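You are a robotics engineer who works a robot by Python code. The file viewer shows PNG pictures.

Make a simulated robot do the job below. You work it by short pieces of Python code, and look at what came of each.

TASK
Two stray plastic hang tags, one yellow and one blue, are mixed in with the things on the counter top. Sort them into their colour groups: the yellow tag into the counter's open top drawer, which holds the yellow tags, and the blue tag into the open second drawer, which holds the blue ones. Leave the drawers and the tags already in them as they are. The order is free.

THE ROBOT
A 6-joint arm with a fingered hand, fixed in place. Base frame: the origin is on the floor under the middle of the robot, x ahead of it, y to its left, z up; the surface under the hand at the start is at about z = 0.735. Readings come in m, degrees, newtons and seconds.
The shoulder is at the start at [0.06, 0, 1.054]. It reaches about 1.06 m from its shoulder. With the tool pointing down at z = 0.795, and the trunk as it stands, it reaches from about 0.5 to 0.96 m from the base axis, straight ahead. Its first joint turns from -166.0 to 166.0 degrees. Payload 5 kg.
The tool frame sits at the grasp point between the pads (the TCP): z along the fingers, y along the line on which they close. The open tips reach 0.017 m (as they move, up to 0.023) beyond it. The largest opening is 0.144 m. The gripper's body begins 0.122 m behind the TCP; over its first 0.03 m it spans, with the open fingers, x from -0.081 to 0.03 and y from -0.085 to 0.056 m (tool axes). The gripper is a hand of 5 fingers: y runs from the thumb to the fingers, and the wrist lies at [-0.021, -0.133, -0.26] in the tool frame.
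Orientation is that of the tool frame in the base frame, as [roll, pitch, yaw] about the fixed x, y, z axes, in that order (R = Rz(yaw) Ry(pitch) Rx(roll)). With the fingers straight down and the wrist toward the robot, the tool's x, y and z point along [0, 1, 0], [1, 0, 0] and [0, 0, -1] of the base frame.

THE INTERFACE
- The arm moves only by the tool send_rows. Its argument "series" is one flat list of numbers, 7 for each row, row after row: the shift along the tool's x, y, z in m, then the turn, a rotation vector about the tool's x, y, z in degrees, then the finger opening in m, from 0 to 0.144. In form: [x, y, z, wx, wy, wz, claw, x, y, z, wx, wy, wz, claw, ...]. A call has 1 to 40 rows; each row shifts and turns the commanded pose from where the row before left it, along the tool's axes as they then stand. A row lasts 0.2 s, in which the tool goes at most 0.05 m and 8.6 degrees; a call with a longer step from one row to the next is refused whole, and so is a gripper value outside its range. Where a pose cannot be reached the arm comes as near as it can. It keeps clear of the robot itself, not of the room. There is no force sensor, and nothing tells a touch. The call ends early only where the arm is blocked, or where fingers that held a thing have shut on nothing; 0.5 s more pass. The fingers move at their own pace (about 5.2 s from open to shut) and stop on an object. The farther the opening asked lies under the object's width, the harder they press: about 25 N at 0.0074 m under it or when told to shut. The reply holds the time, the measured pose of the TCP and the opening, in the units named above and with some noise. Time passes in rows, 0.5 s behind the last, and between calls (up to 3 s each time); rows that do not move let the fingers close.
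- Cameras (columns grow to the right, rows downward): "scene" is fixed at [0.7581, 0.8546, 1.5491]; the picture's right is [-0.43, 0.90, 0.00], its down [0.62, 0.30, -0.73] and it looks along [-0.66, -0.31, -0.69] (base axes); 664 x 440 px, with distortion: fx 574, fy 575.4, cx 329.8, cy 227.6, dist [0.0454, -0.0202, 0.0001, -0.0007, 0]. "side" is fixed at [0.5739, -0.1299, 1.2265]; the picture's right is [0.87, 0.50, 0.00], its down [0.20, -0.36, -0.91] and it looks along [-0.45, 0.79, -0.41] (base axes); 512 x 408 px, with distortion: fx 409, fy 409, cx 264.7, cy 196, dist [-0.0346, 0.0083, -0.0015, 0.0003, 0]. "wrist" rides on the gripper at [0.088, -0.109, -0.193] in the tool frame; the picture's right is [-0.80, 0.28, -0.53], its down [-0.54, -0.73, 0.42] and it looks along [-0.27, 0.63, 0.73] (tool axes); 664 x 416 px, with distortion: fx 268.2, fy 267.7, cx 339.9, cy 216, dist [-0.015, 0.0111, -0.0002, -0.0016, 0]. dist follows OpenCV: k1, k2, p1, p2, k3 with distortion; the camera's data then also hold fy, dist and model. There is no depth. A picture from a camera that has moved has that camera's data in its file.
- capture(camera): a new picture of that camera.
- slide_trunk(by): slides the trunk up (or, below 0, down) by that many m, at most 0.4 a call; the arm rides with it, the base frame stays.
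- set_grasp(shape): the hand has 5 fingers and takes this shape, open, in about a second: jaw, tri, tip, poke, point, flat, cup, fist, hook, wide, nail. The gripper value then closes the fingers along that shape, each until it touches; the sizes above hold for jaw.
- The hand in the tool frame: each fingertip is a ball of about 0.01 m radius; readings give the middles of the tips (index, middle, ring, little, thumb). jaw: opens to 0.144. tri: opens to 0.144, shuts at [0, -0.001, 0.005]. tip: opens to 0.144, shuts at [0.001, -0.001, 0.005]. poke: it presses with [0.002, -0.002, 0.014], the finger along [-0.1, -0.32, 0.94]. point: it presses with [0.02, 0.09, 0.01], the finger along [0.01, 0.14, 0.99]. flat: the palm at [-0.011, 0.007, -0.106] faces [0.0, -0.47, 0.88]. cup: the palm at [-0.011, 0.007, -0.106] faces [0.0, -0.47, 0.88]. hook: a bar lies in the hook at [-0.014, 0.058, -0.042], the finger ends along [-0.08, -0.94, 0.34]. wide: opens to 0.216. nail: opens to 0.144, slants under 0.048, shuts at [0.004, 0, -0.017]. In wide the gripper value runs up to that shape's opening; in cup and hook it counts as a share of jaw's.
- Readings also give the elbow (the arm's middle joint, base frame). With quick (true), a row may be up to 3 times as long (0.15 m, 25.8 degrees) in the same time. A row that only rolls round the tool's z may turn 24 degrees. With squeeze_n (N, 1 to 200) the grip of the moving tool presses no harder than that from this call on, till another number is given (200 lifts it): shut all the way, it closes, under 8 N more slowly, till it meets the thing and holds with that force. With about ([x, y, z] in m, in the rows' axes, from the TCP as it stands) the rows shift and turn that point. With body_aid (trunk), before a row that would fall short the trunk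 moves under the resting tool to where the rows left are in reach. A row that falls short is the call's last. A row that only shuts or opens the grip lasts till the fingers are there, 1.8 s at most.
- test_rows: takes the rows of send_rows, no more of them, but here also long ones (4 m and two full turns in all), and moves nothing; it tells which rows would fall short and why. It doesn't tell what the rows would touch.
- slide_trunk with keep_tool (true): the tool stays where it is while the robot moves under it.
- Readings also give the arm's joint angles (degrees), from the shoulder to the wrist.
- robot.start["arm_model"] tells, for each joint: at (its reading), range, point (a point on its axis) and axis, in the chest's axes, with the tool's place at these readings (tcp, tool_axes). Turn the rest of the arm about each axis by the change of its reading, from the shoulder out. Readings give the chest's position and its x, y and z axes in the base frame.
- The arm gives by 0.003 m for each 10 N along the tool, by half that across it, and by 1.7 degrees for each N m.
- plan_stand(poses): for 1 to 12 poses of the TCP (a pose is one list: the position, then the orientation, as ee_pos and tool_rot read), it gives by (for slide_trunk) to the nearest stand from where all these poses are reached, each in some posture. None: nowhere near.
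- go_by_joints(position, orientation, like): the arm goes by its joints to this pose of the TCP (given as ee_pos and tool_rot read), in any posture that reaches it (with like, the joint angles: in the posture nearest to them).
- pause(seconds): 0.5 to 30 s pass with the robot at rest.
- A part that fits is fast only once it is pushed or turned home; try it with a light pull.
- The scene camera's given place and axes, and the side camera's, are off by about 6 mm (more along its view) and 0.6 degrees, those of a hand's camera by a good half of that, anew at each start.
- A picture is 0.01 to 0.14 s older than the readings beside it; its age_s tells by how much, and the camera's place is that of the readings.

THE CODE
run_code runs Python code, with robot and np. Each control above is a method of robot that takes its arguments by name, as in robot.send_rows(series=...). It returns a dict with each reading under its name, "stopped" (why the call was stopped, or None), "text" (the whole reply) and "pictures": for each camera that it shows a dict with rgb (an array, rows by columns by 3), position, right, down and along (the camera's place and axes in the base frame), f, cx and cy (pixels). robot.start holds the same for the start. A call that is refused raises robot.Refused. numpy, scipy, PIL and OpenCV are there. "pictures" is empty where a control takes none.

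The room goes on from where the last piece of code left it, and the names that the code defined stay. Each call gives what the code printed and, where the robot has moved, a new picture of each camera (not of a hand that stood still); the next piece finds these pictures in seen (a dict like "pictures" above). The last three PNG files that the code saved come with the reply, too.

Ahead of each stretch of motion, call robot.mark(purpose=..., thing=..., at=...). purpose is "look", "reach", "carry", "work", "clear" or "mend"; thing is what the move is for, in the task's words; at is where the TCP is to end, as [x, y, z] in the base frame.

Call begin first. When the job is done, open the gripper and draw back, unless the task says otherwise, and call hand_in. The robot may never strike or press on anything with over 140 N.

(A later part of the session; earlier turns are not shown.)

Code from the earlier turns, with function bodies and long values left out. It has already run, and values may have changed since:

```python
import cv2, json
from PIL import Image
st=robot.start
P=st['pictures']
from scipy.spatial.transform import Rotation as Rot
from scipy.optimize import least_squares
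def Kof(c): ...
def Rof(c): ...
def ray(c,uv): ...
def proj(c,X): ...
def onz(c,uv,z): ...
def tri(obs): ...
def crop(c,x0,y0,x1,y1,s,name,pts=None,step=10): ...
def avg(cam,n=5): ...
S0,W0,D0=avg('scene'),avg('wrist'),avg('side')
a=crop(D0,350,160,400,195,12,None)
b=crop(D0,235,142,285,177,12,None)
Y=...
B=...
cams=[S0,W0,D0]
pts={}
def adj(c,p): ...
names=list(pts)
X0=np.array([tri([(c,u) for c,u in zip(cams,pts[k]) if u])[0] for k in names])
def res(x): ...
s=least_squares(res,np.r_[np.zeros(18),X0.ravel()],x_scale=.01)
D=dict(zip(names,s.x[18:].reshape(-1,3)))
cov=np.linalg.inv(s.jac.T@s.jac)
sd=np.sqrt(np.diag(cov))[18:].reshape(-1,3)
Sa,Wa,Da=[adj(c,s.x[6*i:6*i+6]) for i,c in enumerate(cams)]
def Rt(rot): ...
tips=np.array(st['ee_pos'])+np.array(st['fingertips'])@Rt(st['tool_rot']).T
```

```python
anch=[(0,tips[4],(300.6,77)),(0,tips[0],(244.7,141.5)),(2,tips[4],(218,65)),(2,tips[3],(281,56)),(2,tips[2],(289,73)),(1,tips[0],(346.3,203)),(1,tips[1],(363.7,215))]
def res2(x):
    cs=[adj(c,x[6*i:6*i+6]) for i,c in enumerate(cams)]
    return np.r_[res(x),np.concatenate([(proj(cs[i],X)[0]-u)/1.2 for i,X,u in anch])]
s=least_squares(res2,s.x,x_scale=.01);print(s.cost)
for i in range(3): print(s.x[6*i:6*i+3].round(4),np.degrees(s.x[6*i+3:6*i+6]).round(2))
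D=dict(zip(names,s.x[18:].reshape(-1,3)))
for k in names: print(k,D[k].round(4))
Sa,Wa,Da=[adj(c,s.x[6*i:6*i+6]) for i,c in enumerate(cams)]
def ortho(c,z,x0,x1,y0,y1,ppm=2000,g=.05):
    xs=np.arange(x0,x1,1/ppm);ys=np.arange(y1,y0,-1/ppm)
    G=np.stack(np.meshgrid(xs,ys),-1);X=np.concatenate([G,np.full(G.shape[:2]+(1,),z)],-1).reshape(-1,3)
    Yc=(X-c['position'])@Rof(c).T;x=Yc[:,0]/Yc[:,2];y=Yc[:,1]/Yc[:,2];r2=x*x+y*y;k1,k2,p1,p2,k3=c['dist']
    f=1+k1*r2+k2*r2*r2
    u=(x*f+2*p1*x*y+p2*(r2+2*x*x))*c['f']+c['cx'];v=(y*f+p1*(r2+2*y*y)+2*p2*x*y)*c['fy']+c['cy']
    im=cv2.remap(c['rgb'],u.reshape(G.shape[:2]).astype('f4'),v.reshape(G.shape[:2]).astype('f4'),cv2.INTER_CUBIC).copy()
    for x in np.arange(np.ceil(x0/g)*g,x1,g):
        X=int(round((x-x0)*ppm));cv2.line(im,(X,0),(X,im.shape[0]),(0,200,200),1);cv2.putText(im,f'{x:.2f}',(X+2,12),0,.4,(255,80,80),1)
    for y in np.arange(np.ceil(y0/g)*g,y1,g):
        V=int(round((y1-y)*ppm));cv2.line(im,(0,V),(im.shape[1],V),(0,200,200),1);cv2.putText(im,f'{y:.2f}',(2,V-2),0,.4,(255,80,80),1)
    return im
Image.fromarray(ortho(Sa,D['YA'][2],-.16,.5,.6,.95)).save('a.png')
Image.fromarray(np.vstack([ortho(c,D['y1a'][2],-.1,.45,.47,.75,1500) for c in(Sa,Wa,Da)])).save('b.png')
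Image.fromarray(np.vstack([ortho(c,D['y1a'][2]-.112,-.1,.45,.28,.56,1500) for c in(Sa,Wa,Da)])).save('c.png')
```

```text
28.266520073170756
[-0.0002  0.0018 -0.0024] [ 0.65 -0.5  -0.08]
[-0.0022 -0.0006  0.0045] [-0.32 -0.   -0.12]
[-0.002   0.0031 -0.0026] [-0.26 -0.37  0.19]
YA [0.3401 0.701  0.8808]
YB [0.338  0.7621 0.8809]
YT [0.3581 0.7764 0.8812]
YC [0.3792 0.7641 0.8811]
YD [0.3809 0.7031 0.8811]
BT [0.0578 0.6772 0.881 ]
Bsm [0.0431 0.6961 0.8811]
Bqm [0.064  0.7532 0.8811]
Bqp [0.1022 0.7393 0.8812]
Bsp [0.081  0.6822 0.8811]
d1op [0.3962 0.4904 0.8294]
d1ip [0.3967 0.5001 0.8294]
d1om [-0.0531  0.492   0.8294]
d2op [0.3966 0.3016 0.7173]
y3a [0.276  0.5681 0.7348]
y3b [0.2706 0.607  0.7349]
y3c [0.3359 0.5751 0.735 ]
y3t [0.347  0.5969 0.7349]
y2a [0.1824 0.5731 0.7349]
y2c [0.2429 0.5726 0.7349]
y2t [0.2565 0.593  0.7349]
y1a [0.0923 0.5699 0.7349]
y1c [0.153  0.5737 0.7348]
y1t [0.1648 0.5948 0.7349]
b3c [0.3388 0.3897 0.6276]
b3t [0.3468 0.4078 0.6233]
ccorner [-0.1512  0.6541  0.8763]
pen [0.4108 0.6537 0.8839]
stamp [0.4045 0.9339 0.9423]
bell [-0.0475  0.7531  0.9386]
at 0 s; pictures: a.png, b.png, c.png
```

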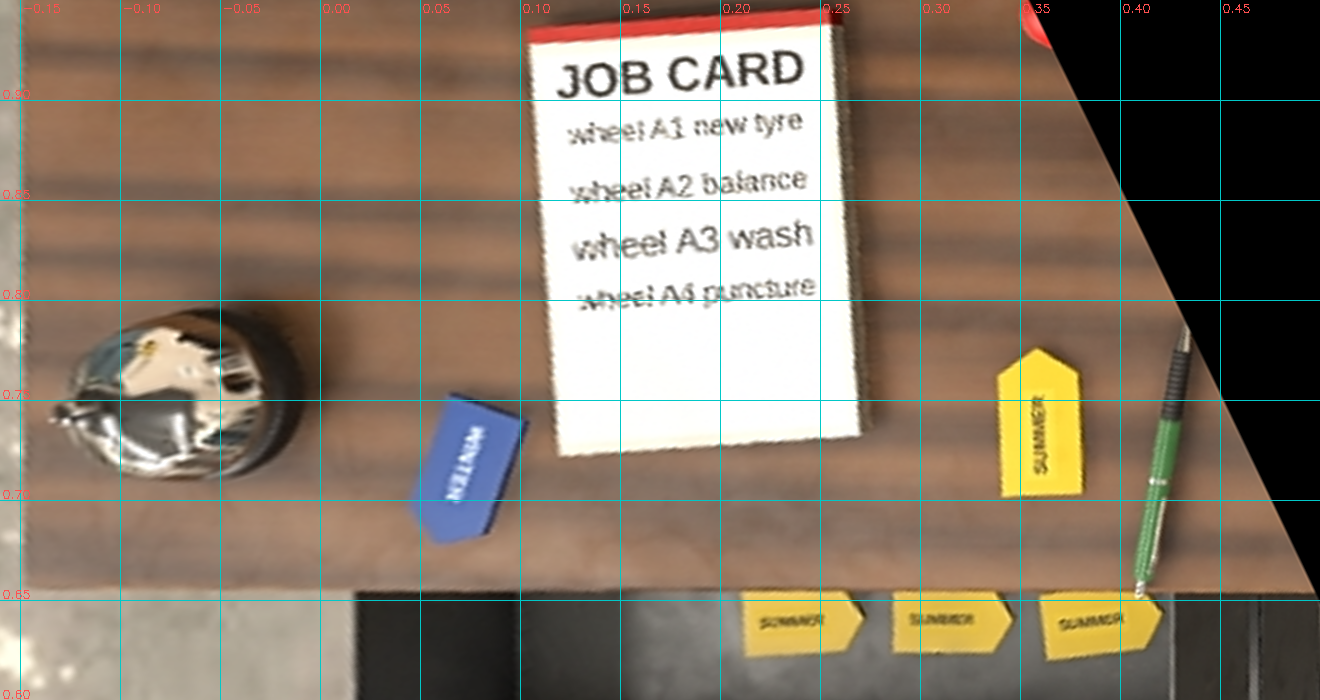

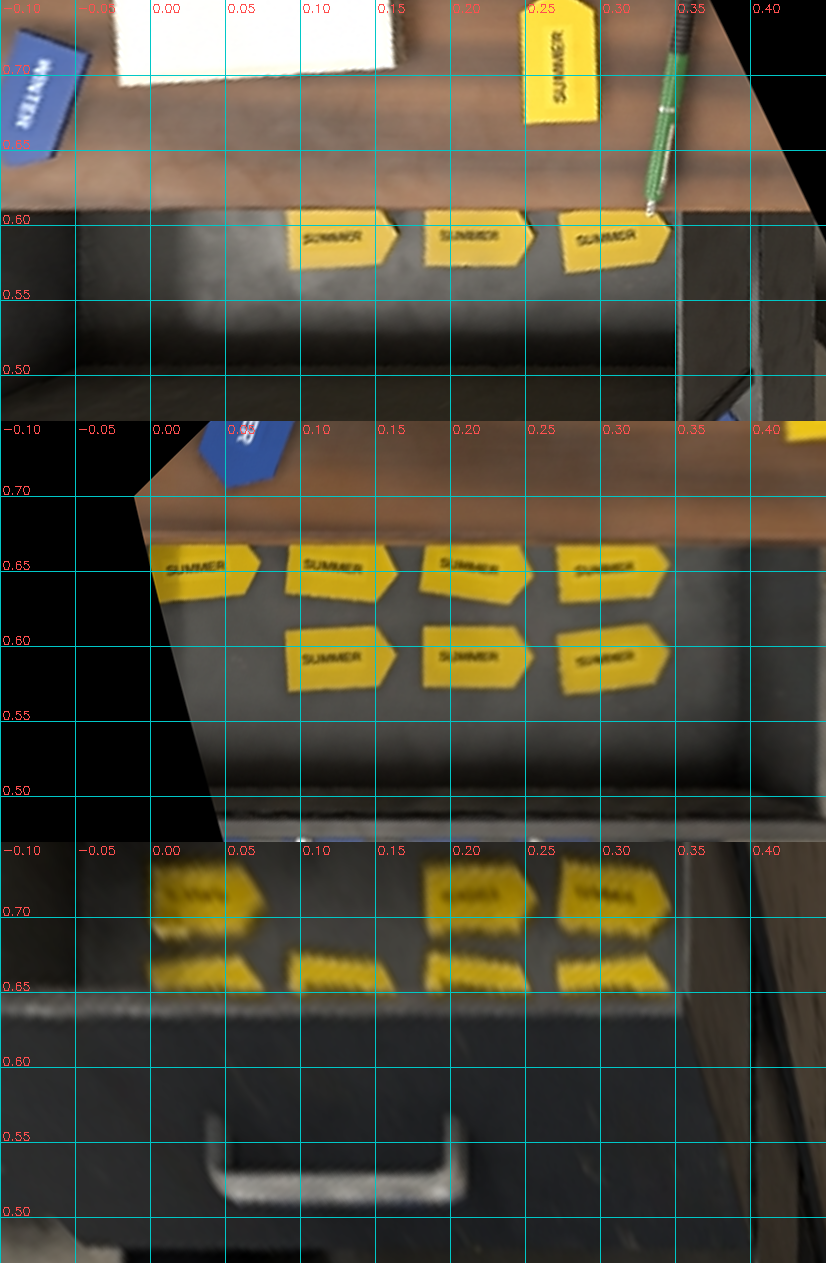

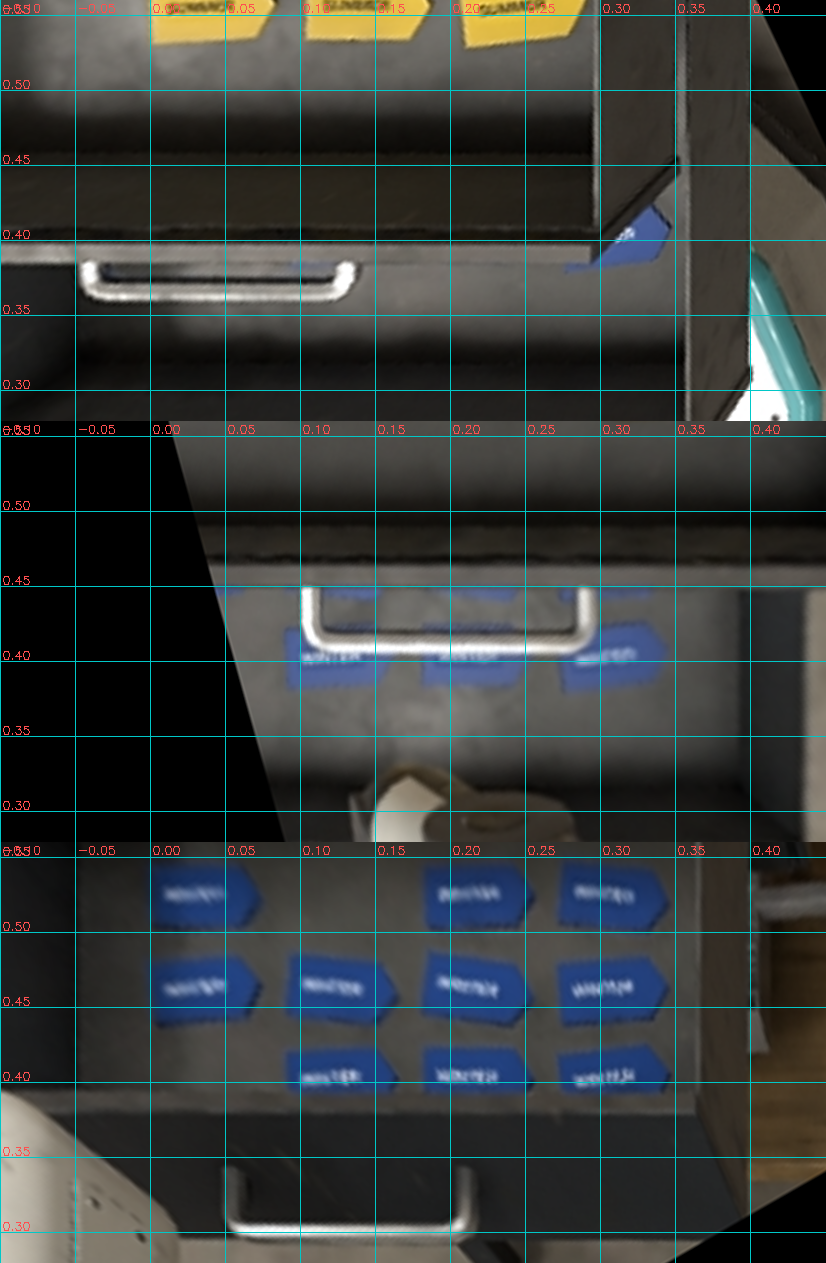

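```python
from scipy.spatial.transform import Slerp
from scipy.ndimage import gaussian_filter1d
AM=st['arm_model']
def fk(q,chest=np.array(st['chest position']),CA=np.array(st['chest axes']).T,full=False):
    R=np.eye(3);t=np.zeros(3);Ps=[]
    for i in range(7):
        a=np.array(AM['axis'][i]);p=np.array(AM['point'][i]);Ps.append(chest+CA@(R@p+t))
        if np.linalg.norm(a)<.5: continue
        Ri=Rot.from_rotvec(a/np.linalg.norm(a)*np.radians(q[i]-AM['at'][i])).as_matrix()
        t=t+R@(p-Ri@p);R=R@Ri
    out=(chest+CA@(R@np.array(AM['tcp'])+t),CA@R@np.array(AM['tool_axes']).T)
    return out+(np.array(Ps),) if full else out
def ik(p,R,q0,dz=0):
    idx=[0,1,3,4,5,6]
    def f(x):
        q=np.zeros(7);q[idx]=x;a,b=fk(q)
        return np.r_[a+[0,0,dz]-p,.3*Rot.from_matrix(b@R.T).as_rotvec()]
    s=least_squares(f,np.array(q0,float)[idx]);q=np.zeros(7);q[idx]=s.x
    return q,np.linalg.norm(s.fun)
def Rdown(a,tx=0,ty=0):
    # a: heading of tool y (deg from +x); then turns about the tool's x and y
    a=np.radians(a);y=np.array([np.cos(a),np.sin(a),0]);z=np.array([0,0,-1.])
    return np.c_[np.cross(y,z),y,z]@Rot.from_euler('XY',[tx,ty],degrees=True).as_matrix()
cur=dict(st)
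def pose(): return np.array(cur['ee_pos']),Rt(cur['tool_rot'])
def path(wps,n,smooth=.06,start=None):
    p0,R0=start or pose()
    Ps=np.array([p0]+[np.array(w[0],float) for w in wps]);Rs=Rot.from_matrix([R0]+[w[1] for w in wps])
    L=np.r_[0,np.cumsum([max(np.hypot(np.linalg.norm(Ps[i+1]-Ps[i]),.25*(Rs[i].inv()*Rs[i+1]).magnitude()),1e-6) for i in range(len(wps))])]
    N=600;u=np.linspace(0,L[-1],N)
    Pp=np.stack([np.interp(u,L,Ps[:,k]) for k in range(3)],1)
    Q=Slerp(L,Rs)(np.clip(u,0,L[-1])).as_quat()
    for i in range(1,N):
        if Q[i]@Q[i-1]<0:Q[i]*=-1
    A=np.c_[Pp,Q]
    if len(wps)>1 and smooth>0:
        E=np.r_[2*A[0]-A[:0:-1],A,2*A[-1]-A[-2::-1]]
        A=gaussian_filter1d(E,smooth/2.5/L[-1]*N,axis=0)[N-1:2*N-1]
    t=(np.arange(n)+.5)/n;v=np.sin(np.pi/2*np.minimum(1,np.minimum(t,1-t)/.25));sp=np.cumsum(v)/v.sum()
    Z=np.stack([np.interp(sp*(N-1),np.arange(N),A[:,k]) for k in range(7)],1)
    return [(z[:3],Rot.from_quat(z[3:]).as_matrix()) for z in Z]
def rows(pp,claw,start=None):
    p,R=start or pose();out=[];claw=np.broadcast_to(claw,len(pp))
    for (p1,R1),c in zip(pp,claw):
        out.append(np.r_[R.T@(p1-p),Rot.from_matrix(R.T@R1).as_rotvec(degrees=True),c]);p,R=p1,R1
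    out=np.array(out);print('rows',len(out),'max step',np.linalg.norm(out[:,:3],axis=1).max().round(4),np.linalg.norm(out[:,3:6],axis=1).max().round(2))
    return [float(x) for x in out.ravel()]
def send(series,**kw):
    global cur
    cur=robot.send_rows(series=series,**kw);print(cur['text']);return cur
RY=Rdown(1.8);pY=np.array([.3595,.736,.878])
hov=pY+[0,0,.05]-RY@np.array([.004,0,0])
pp=path([(hov+[-.01,-.012,.07],RY),(hov,RY)],18,.08)
print(robot.test_rows(series=rows(pp,.051))['text'])
print(ik(pY,RY,st['joint angles']))
robot.mark(purpose='reach',thing='yellow tag',at=[float(x) for x in pY])
cur=robot.set_grasp(shape='nail');print(cur['text'])
send(rows(pp,.051));
```

```text
rows 18 max step 0.0252 0.14
every row is in reach
fingertips at the last pose, as now bent (base frame): [[0.441, 0.742, 0.924], [0.442, 0.717, 0.923], [0.444, 0.694, 0.929], [0.442, 0.672, 0.955], [0.277, 0.728, 0.926]]
(array([-76.82033524,  59.06817059,   0.        ,  45.4470029 ,
       -61.97142863,  82.27723902,  63.38001241]), np.float64(1.138607859560789e-08))
time_s: 0.9
ee_pos: [0.1903, 0.5046, 1.1336]
tool_rot: [-179.9, 0.1, 90.0]
opening: 0.1401
shape: nail
fingertips: [[-0.0003, 0.0763, 0.0047], [-0.012, -0.0048, -0.06], [-0.0362, -0.0101, -0.0726], [-0.0512, -0.0124, -0.0816], [0.0004, -0.0834, 0.0031]]
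joint angles: [-90.4, 5.0, 0.0, 91.6, -69.1, 102.7, 62.3]
elbow: [0.0605, 0.0681, 1.4019]
trunk travel left (down, up): [-0.463, 0.127]
chest position: [-0.0002, 0.0011, 1.0547]
chest axes: [[1.0, 0.0001, 0.0003], [-0.0001, 1.0, -0.0017], [-0.0003, 0.0017, 1.0]]
rows 18 max step 0.0252 0.16
time_s: 5.6
ee_pos: [0.3602, 0.7303, 0.9282]
tool_rot: [179.9, -0.2, 91.6]
opening: 0.0509
shape: nail
fingertips: [[0.0025, 0.0361, -0.0129], [-0.0138, -0.0048, -0.0664], [-0.0352, -0.0101, -0.0784], [-0.0525, -0.0114, -0.0879], [0.0008, -0.0375, -0.0148]]
joint angles: [-76.6, 54.5, 0.0, 46.0, -62.5, 85.9, 59.6]
elbow: [0.1308, 0.301, 1.2284]
joints allow a turn about the tool's z of: [10.0, -120.0]
trunk travel left (down, up): [-0.463, 0.127]
chest position: [0.0007, 0.002, 1.0539]
chest axes: [[1.0, 0.0, -0.0002], [0.0, 1.0, -0.0026], [0.0002, 0.0026, 1.0]]
at 6 s; pictures: scene, wrist, side
```

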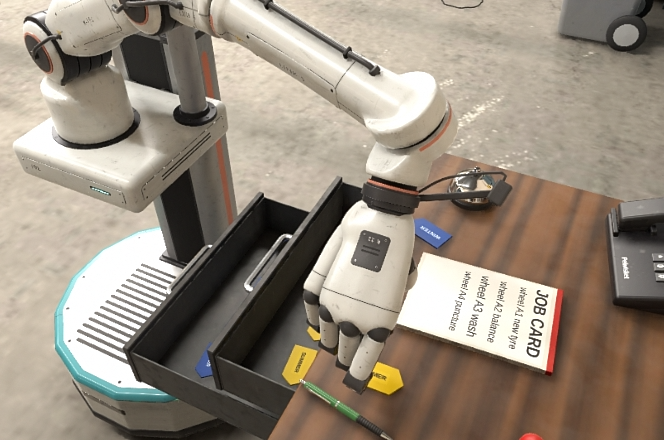

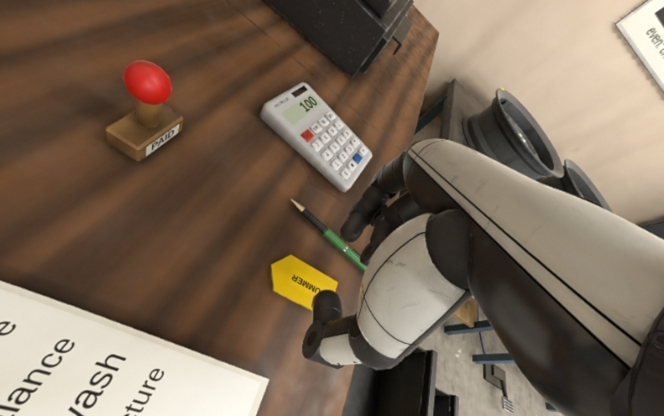

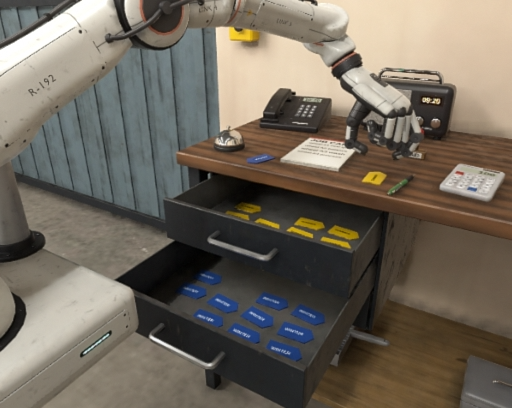

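```python
S1,W1,D1=avg('scene'),avg('wrist'),avg('side')
def tipsw():
    p,R=pose();return p+np.array(cur['fingertips'])@R.T
tips1=tipsw();print(tips1)
def wadj(c,x=None):
    x=s.x[6:12] if x is None else x
    M=Rof(c).T@Rof(W0)
    return adj(c,np.r_[M@x[:3],M@x[3:]])
Yp=np.array([D['Y'+k] for k in 'ABTCD'])
S1a=adj(S1,s.x[:6]);D1a=adj(D1,s.x[12:18]);W1a=wadj(W1)
al=np.r_[tips1,Yp]
crop(S1a,280,270,430,420,7,'a.png',proj(S1a,al));crop(W1a,250,185,430,385,6,'b.png',proj(W1a,al));crop(D1a,315,60,445,200,8,'c.png',proj(D1a,al));
```

```text
[[0.39619482 0.73376112 0.94117163]
 [0.35567782 0.71613655 0.99454295]
 [0.35095765 0.69455461 1.0064589 ]
 [0.35012555 0.67719156 1.01589617]
 [0.32266796 0.73000049 0.94293723]]
at 6 s; pictures: a.png, b.png, c.png
```

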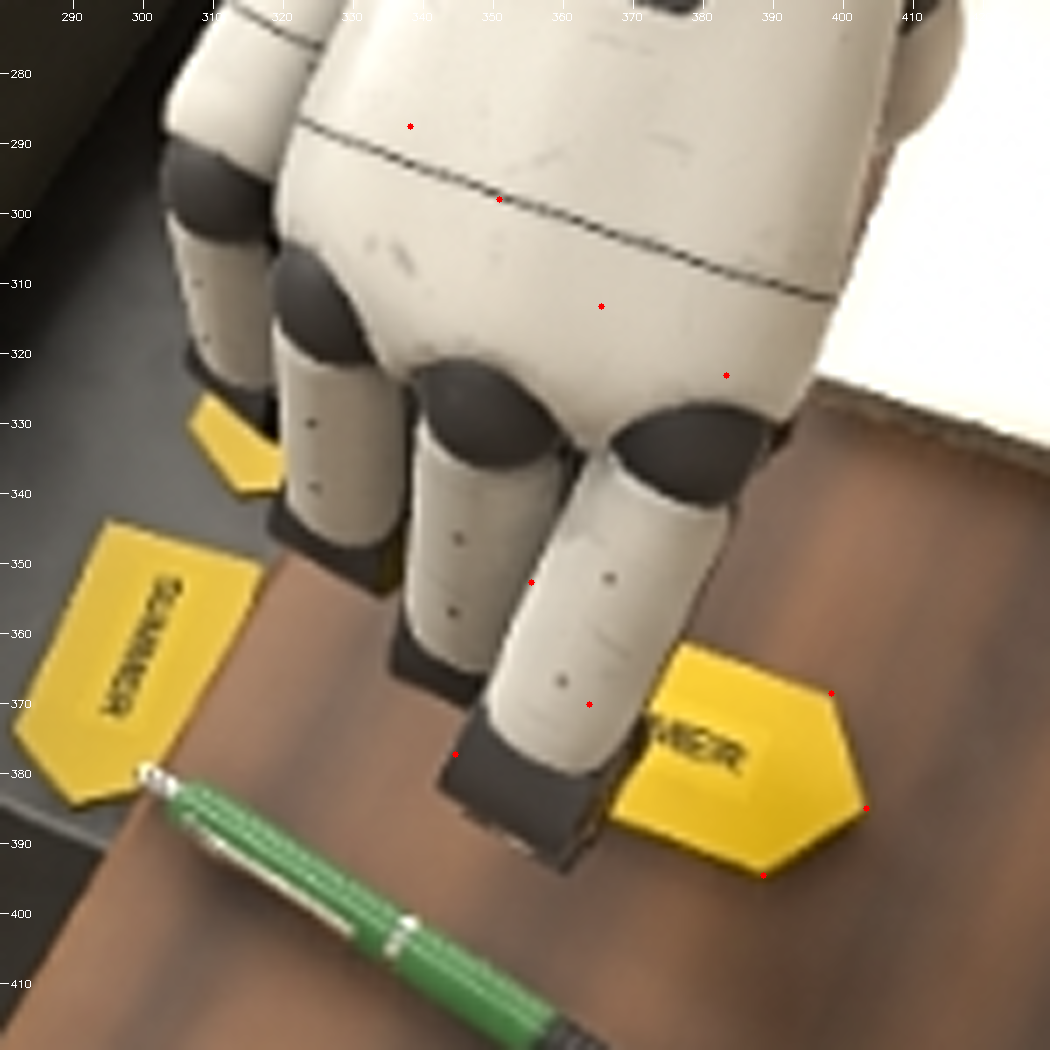

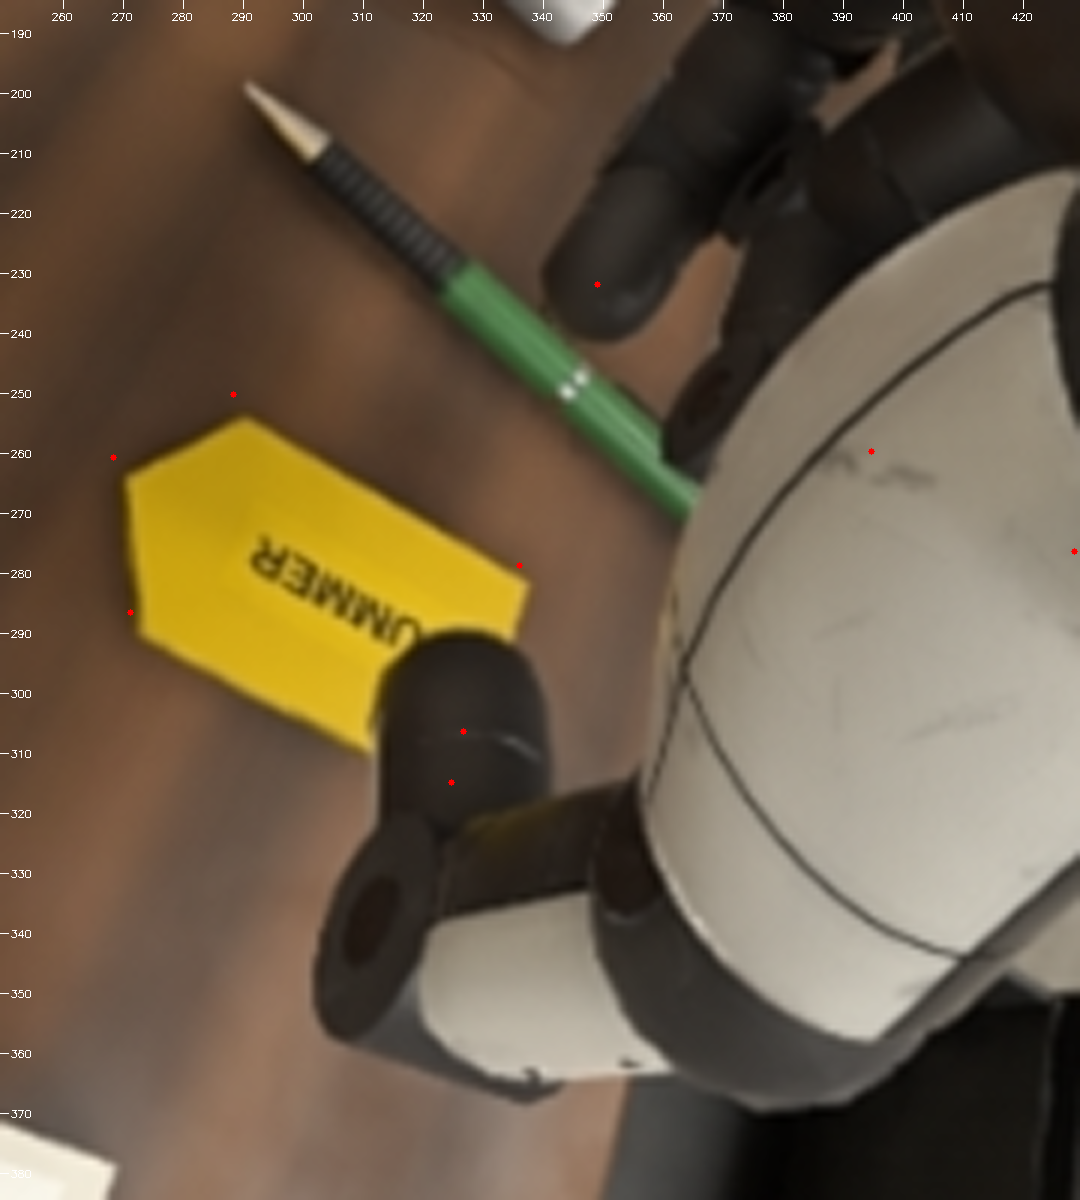

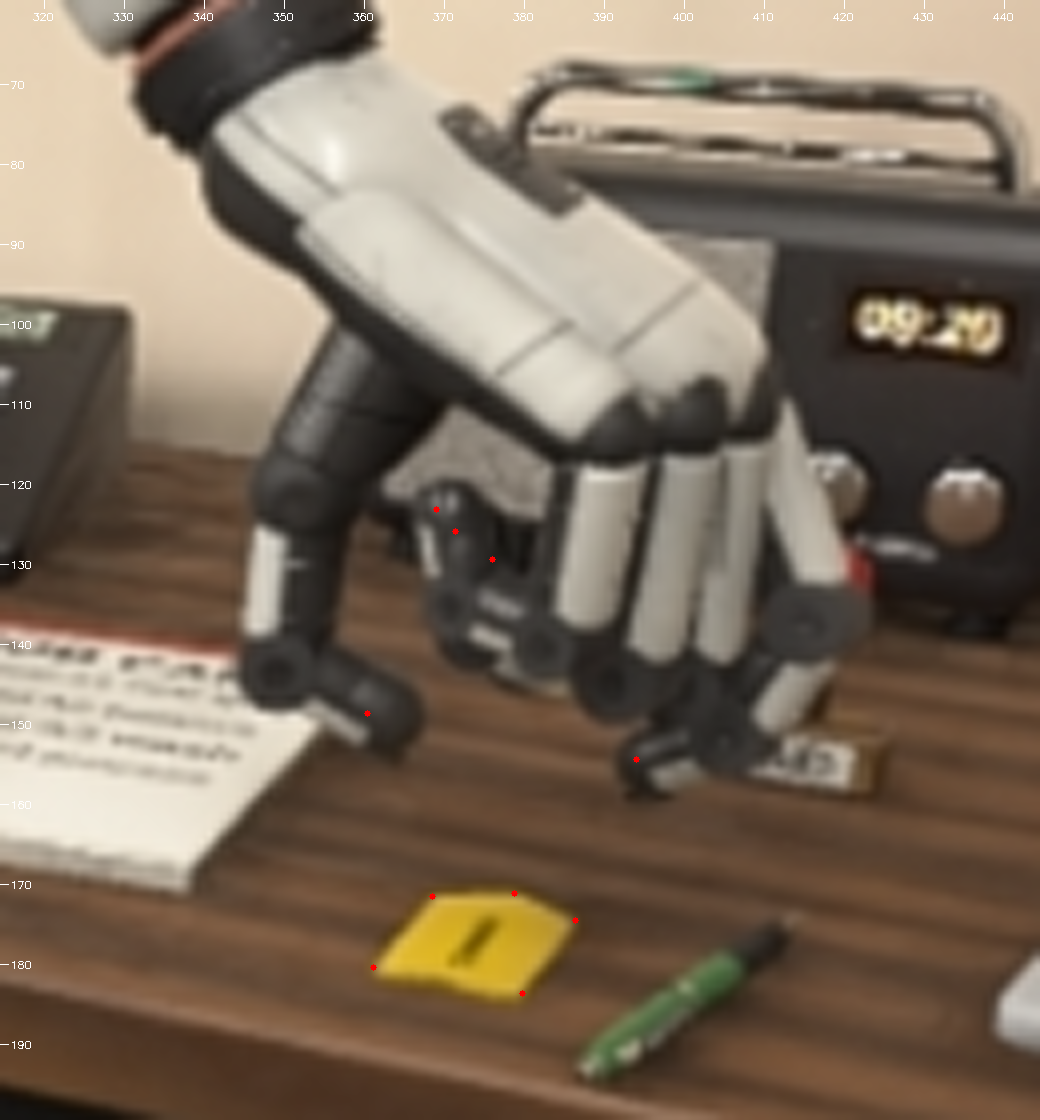

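```python
def avg(cam,n=6):
    L=[robot.capture(camera=cam)['pictures'][cam] for i in range(n)]
    c=dict(L[-1]); c['rgb']=np.mean([l['rgb'] for l in L],0).round().astype(np.uint8)
    for k in('position','right','down','along'): c[k]=np.mean([l[k] for l in L],0)
    c['sd']=np.std([np.r_[l['position'],l['along']] for l in L],0)
    return c
W1=avg('wrist');print(W1['sd'],W1['position'],seen['wrist']['position'],W0['position'],P['wrist']['position'])
r=robot.capture(camera='wrist');print(r['text'])
for c,rr in((W0,st),(W1,cur)):
    R=Rt(rr['tool_rot']);print((R.T@(c['position']-rr['ee_pos'])).round(4),(Rof(c)@R).round(4))
a=crop(W0,40,10,260,130,5,None,step=20);Image.fromarray(a).save('a.png')
a=crop(W1,95,50,385,215,4,None,step=20);Image.fromarray(a).save('b.png')
a=crop(D0,380,120,512,210,9,None,step=10);Image.fromarray(a).save('c.png')
```

```text
[2.77555756e-17 0.00000000e+00 0.00000000e+00 0.00000000e+00
 2.77555756e-17 0.00000000e+00] [0.2484 0.8125 1.1205] [0.2484 0.8125 1.1205] [0.0809 0.591  1.3253] [0.0809 0.591  1.3253]
taken
[ 0.087  -0.1099 -0.192 ] [[-0.7972  0.2806 -0.5347]
 [-0.5398 -0.728   0.4227]
 [-0.2706  0.6254  0.7318]]
[ 0.086  -0.1091 -0.1922] [[-0.7964  0.2843 -0.5339]
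 [-0.5422 -0.7264  0.4222]
 [-0.2678  0.6258  0.7327]]
at 6 s; pictures: a.png, b.png, c.png
```

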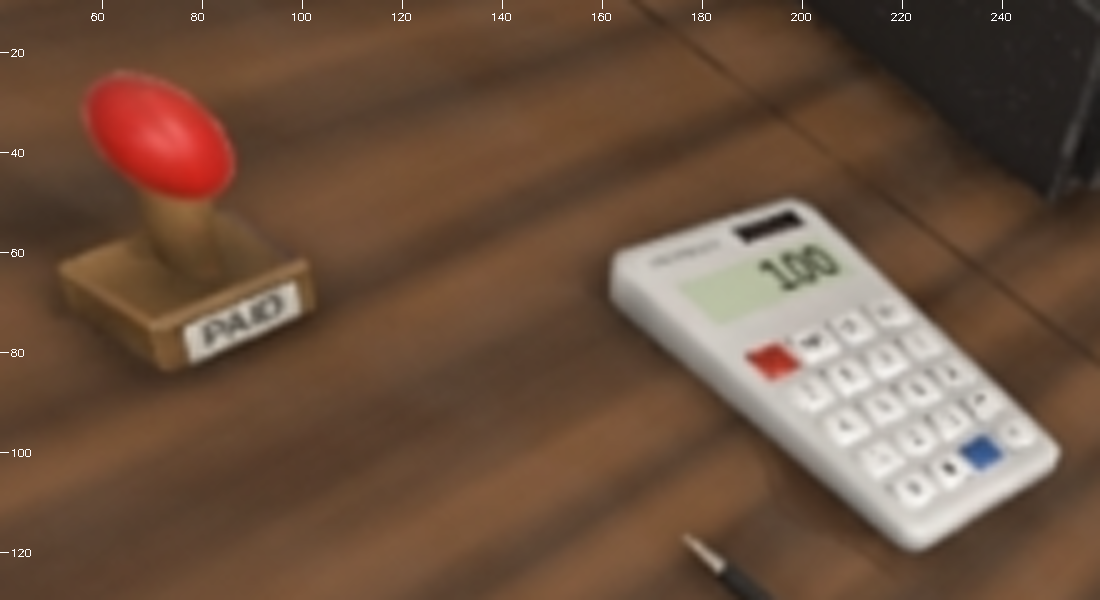

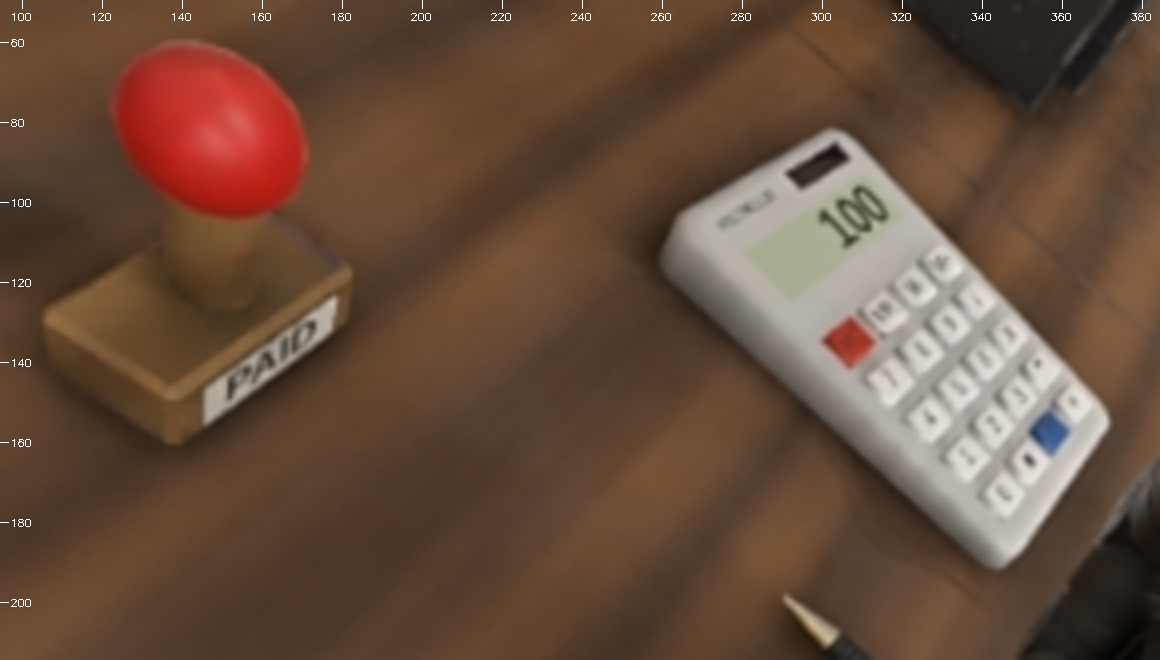

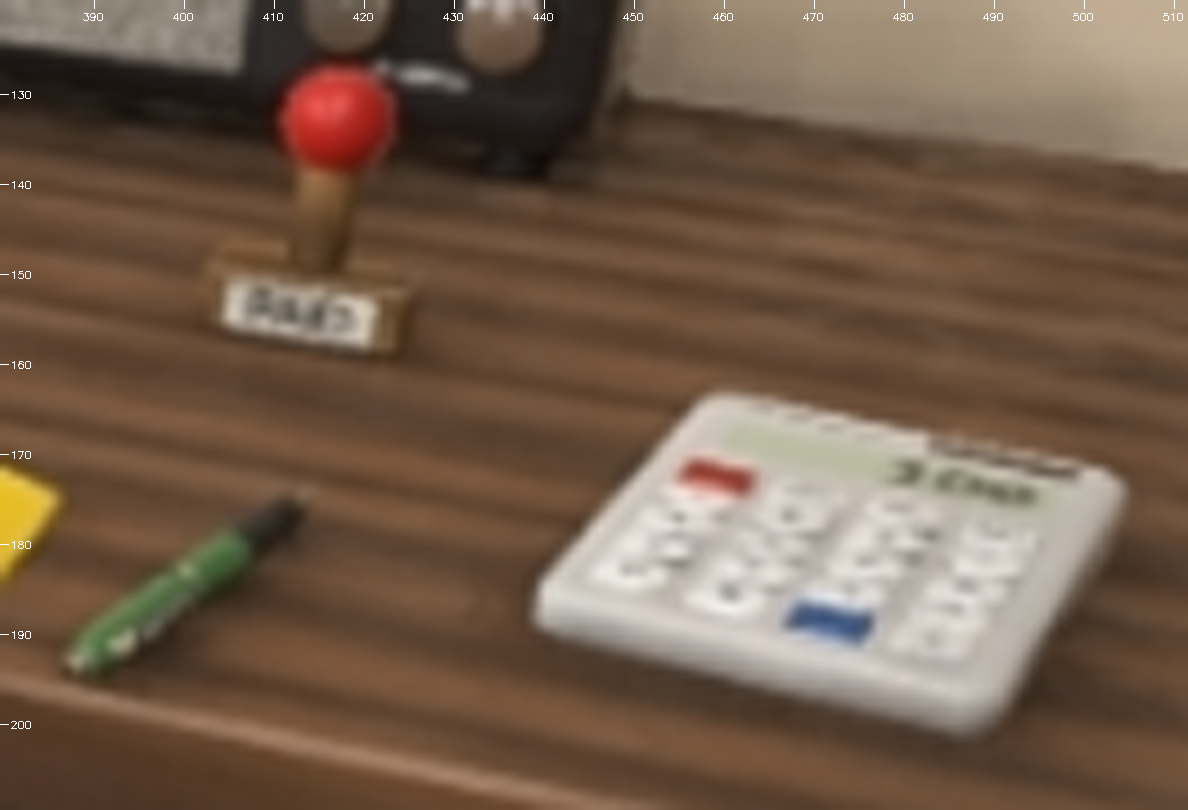

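```python
OB={k:{i:u for i,u in enumerate(v) if u} for k,v in pts.items()}
views=[(S0,0),(W0,1),(D0,2),(W1,1)]
for k,u in {'YC':(290.5,253.7),'YT':(270.3,264),'YB':(272.8,290.3),'YD':(337.8,281.7),'stamp':(147.7,82.2)}.items(): OB[k][3]=u
OB['stamp'][1]=(72,36.9)
OB['kred']={1:(194.1,81.8),2:(459.3,172.7),3:(306.6,134.9)}
OB['kblue']={1:(235.8,100),2:(471.8,188.7),3:(357,157.5)}
OB['ksol']={1:(193.3,54.8),2:(491.3,170.4),3:(298.9,90.8)}
OB['paid']={1:(88.5,73.6),2:(413,154.2),3:(162.7,138.8)}
del OB['ccorner'],OB['b3c']
anch+= [(2,tips1[0],(394.3,154.5)),(2,tips1[4],(362,148.7)),(3,tips1[0],(350,231.5)),(3,tips1[4],(326.5,304.5))]
def bundle():
    global D,cs,xb
    names=list(OB);nv=len(views)
    X0=np.array([D[k] if k in D else tri([(views[i][0],u) for i,u in OB[k].items()])[0] for k in names])
    def mk(x):
        out=[]
        for j,(c,i) in enumerate(views):
            out.append(adj(wadj(c,x[6:12]),x[18+6*j:24+6*j]) if i==1 else adj(c,x[6*i:6*i+6]))
        return out
    def f(x):
        r=[];cs=mk(x)
        for i,s_ in enumerate((1,.55,1)): r+=list(x[6*i:6*i+3]/(.004*s_))+list(x[6*i+3:6*i+6]/np.radians(.4*s_))
        for j in range(nv): r+=list(x[18+6*j:21+6*j]/.0005)+list(x[21+6*j:24+6*j]/np.radians(.08))
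        Dd=dict(zip(names,x[18+6*nv:].reshape(-1,3)))
        for k in names:
            for i,u in OB[k].items(): r+=list((proj(cs[i],Dd[k])[0]-u)/(.4 if k[0] in 'YByk' else .9))
        for grp in([k for k in names if k[0] in 'YB'],[k for k in names if k[0]=='y'],['d1op','d1ip','d1om']):
            z=np.array([Dd[k][2] for k in grp]);r+=list((z-z.mean())/.0003)
        for i,X,u in anch: r+=list((proj(cs[i],X)[0]-u)/1.2)
        return np.array(r)
    sb=least_squares(f,np.r_[np.zeros(18+6*nv),X0.ravel()],x_scale=.01);xb=sb.x
    print(sb.cost,len(sb.fun))
    for i in range(3): print(xb[6*i:6*i+3].round(4),np.degrees(xb[6*i+3:6*i+6]).round(2))
    D=dict(zip(names,xb[18+6*nv:].reshape(-1,3)));cs=mk(xb)
    sd=np.sqrt(np.diag(np.linalg.inv(sb.jac.T@sb.jac)))[18+6*nv:].reshape(-1,3)
    for k,e in zip(names,sd): print(k,D[k].round(4),e.round(4))
bundle()
def fix(c,name): return wadj(c,xb[6:12]) if name=='wrist' else adj(c,xb[:6] if name=='scene' else xb[12:18])
```

```text
33.12475148612833 261
[-0.005   0.0001 -0.0064] [ 0.52 -0.45 -0.04]
[-0.0018 -0.0011  0.0033] [-0.39  0.05 -0.04]
[-0.0025  0.0085 -0.0027] [-0.38 -0.28  0.39]
YA [0.3379 0.6986 0.8821] [0.0008 0.0008 0.001 ]
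YB [0.3354 0.7593 0.8822] [0.0007 0.0007 0.001 ]
YT [0.3556 0.7735 0.8824] [0.0007 0.0007 0.001 ]
YC [0.3764 0.7611 0.8824] [0.0008 0.0007 0.001 ]
YD [0.3783 0.7008 0.8824] [0.0007 0.0007 0.001 ]
BT [0.0573 0.6747 0.8823] [0.0008 0.0009 0.001 ]
Bsm [0.0427 0.6935 0.8824] [0.0009 0.001  0.001 ]
Bqm [0.0634 0.7502 0.8824] [0.0011 0.0011 0.001 ]
Bqp [0.1014 0.7365 0.8825] [0.0008 0.0009 0.001 ]
Bsp [0.0804 0.6797 0.8824] [0.0008 0.0009 0.001 ]
d1op [0.3939 0.4895 0.8316] [0.0012 0.0014 0.0013]
d1ip [0.3944 0.4991 0.8316] [0.0012 0.0014 0.0013]
d1om [-0.0526  0.4906  0.8316] [0.0023 0.0019 0.0013]
d2op [0.3947 0.3019 0.7208] [0.0015 0.0016 0.0019]
y3a [0.2741 0.5662 0.7376] [0.001  0.001  0.0014]
y3b [0.2687 0.6049 0.7376] [0.001  0.001  0.0014]
y3c [0.3336 0.5732 0.7378] [0.001  0.001  0.0014]
y3t [0.3447 0.595  0.7376] [0.001  0.001  0.0014]
y2a [0.1812 0.5711 0.7376] [0.001  0.0011 0.0014]
y2c [0.2413 0.5707 0.7376] [0.001  0.001  0.0014]
y2t [0.2547 0.591  0.7376] [0.001  0.001  0.0014]
y1a [0.0916 0.5678 0.7376] [0.0011 0.0011 0.0014]
y1c [0.1519 0.5716 0.7376] [0.001  0.0011 0.0014]
y1t [0.1636 0.5926 0.7376] [0.001  0.0011 0.0014]
b3t [0.3448 0.4069 0.6272] [0.0015 0.0017 0.0023]
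pen [0.4081 0.6517 0.8853] [0.0012 0.0012 0.0016]
stamp [0.4016 0.9305 0.942 ] [0.0018 0.0017 0.0021]
bell [-0.0475  0.7501  0.9394] [0.0027 0.0017 0.0023]
kred [0.5217 0.8168 0.8966] [0.0012 0.0009 0.0013]
kblue [0.5547 0.7431 0.8933] [0.0012 0.001  0.0012]
ksol [0.5825 0.8593 0.8992] [0.0014 0.0011 0.0013]
paid [0.4017 0.9161 0.8893] [0.0017 0.0015 0.0023]
at 6 s; pictures: none, as the robot has not moved
```

```python
D1=avg('side',12);D1a=fix(D1,'side');W1a=fix(W1,'wrist');Sa=fix(S0,'scene')
def plane_img(c,O,U,V,ur,vr,ppm,g=.01,gain=1):
    us=np.arange(ur[0],ur[1],1/ppm);vs=np.arange(vr[1],vr[0],-1/ppm);uu,vv=np.meshgrid(us,vs)
    X=np.array(O)+uu[...,None]*np.array(U)+vv[...,None]*np.array(V)
    Yc=(X-c['position'])@Rof(c).T;x=Yc[...,0]/Yc[...,2];y=Yc[...,1]/Yc[...,2];r2=x*x+y*y;k1,k2,p1,p2,k3=c['dist'];f=1+k1*r2+k2*r2*r2
    u=(x*f+2*p1*x*y+p2*(r2+2*x*x))*c['f']+c['cx'];v=(y*f+p1*(r2+2*y*y)+2*p2*x*y)*c['fy']+c['cy']
    src=(255*(c['rgb']/255.)**(1/gain)).astype(np.uint8)
    im=cv2.remap(src,u.astype('f4'),v.astype('f4'),cv2.INTER_CUBIC);o=im.copy()
    for x in np.arange(np.ceil(ur[0]/g)*g,ur[1],g):
        X=int(round((x-ur[0])*ppm));cv2.line(o,(X,0),(X,im.shape[0]),(0,255,255),1)
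    for y in np.arange(np.ceil(vr[0]/g)*g,vr[1],g):
        Vv=int(round((vr[1]-y)*ppm));cv2.line(o,(0,Vv),(im.shape[1],Vv),(0,255,255),1)
    im=cv2.addWeighted(im,.7,o,.3,0)
    for x in np.arange(np.ceil(ur[0]/g)*g,ur[1],g): cv2.putText(im,f'{x*1000:.0f}',(int(round((x-ur[0])*ppm))+2,12),0,.4,(255,60,60),1)
    for y in np.arange(np.ceil(vr[0]/g)*g,vr[1],g): cv2.putText(im,f'{y*1000:.0f}',(2,int(round((vr[1]-y)*ppm))-2),0,.4,(255,60,60),1)
    return im
p,R=pose()
Image.fromarray(plane_img(D1a,p+R[:,0]*.002,R[:,1],-R[:,2],(-.14,.11),(-.02,.22),4500,gain=1.6)).save('a.png')
Image.fromarray(np.hstack([plane_img(c,[0,0,.8845],[1,0,0],[0,1,0],(.32,.46),(.64,.8),4500) for c in (Sa,W1a)])).save('b.png')
```

```text
at 6 s; pictures: a.png, b.png
```

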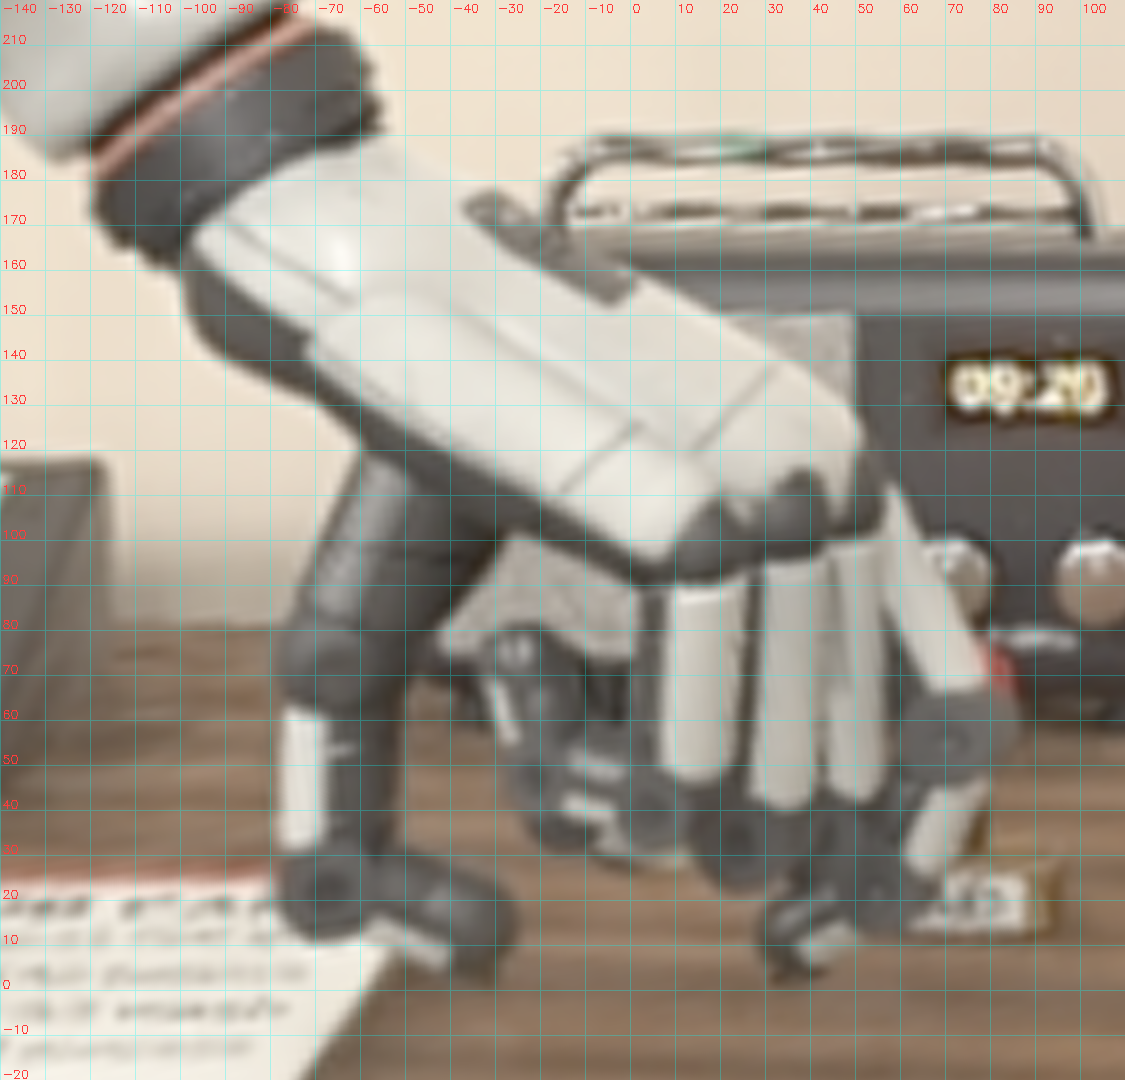

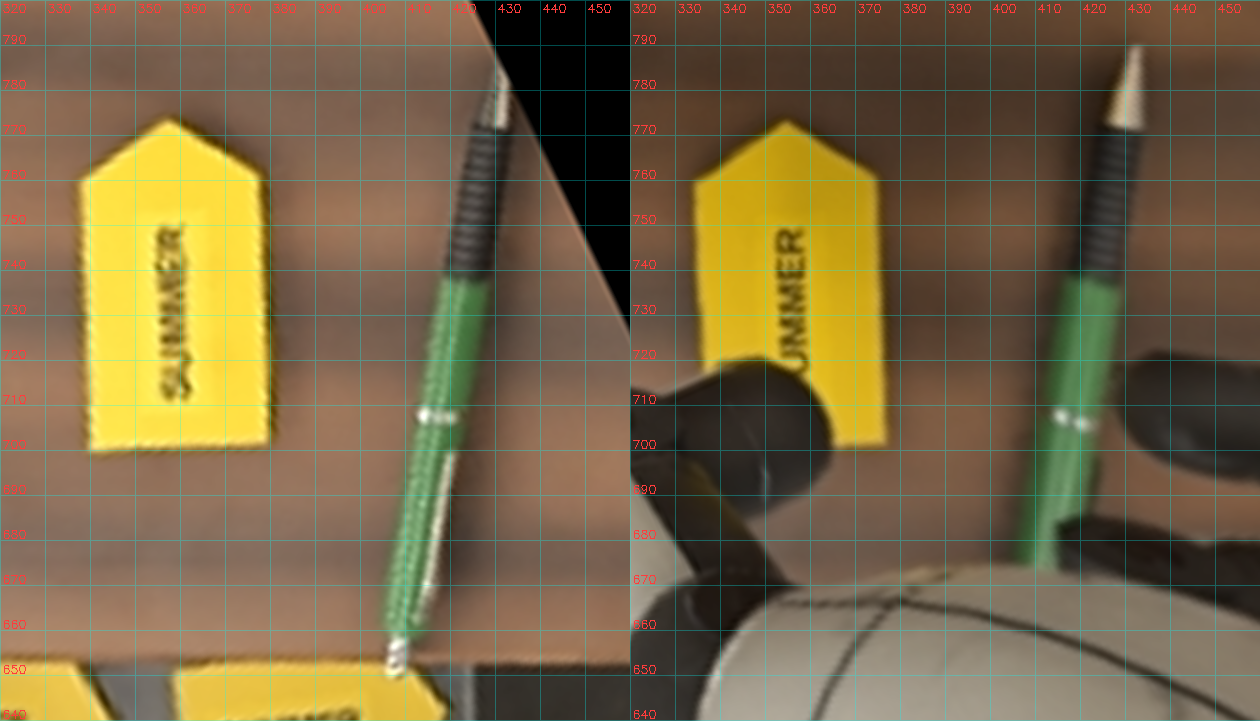

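```python
RY=Rdown(2.0);gY=np.array([.3568,.7305,.877])
robot.mark(purpose='reach',thing='yellow tag',at=[float(x) for x in gY])
p,R=pose()
pp=[(np.r_[p[:2]+(gY[:2]-p[:2])*f,gY[2]+h],RY) for f,h in zip([.2,.55,.85,1,1,1,1],[.045,.033,.021,.012,.006,.002,0])]
send(rows(pp,.044));cmd=pp[-1]
D2=fix(avg('side',10),'side');W2=fix(avg('wrist',4),'wrist');p,R=pose();print(tipsw())
Image.fromarray(plane_img(D2,[0,p[1]+.002,0],[1,0,0],[0,0,1],(.27,.46),(.855,.97),6500,gain=1.6)).save('a.png')
Yp=np.array([D['Y'+k] for k in 'ABTCD'])
crop(W2,270,185,400,345,7,'b.png',proj(W2,np.r_[tipsw()[[0,4]],Yp]));
```

```text
rows 7 max step 0.0121 0.46
time_s: 7.3
ee_pos: [0.3558, 0.731, 0.8782]
tool_rot: [-180.0, 0.0, 92.1]
opening: 0.0422
shape: nail
fingertips: [[0.002, 0.0322, -0.0161], [-0.0135, -0.006, -0.0673], [-0.0352, -0.0101, -0.0784], [-0.0525, -0.0114, -0.0879], [0.0022, -0.0336, -0.0168]]
joint angles: [-76.8, 56.3, 0.0, 50.0, -61.6, 80.2, 65.2]
elbow: [0.1351, 0.3093, 1.2181]
joints allow a turn about the tool's z of: [10.0, -60.0]
trunk travel left (down, up): [-0.463, 0.127]
chest position: [0.0007, 0.0021, 1.0539]
chest axes: [[1.0, 0.0, -0.0003], [0.0, 1.0, -0.0027], [0.0003, 0.0027, 1.0]]
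[[0.38790509 0.73417858 0.8943    ]
 [0.35029872 0.7172892  0.9455    ]
 [0.34699664 0.69545354 0.9566    ]
 [0.34633145 0.67811752 0.9661    ]
 [0.32214195 0.73196729 0.895     ]]
at 7 s; pictures: scene, wrist, side, a.png, b.png
```

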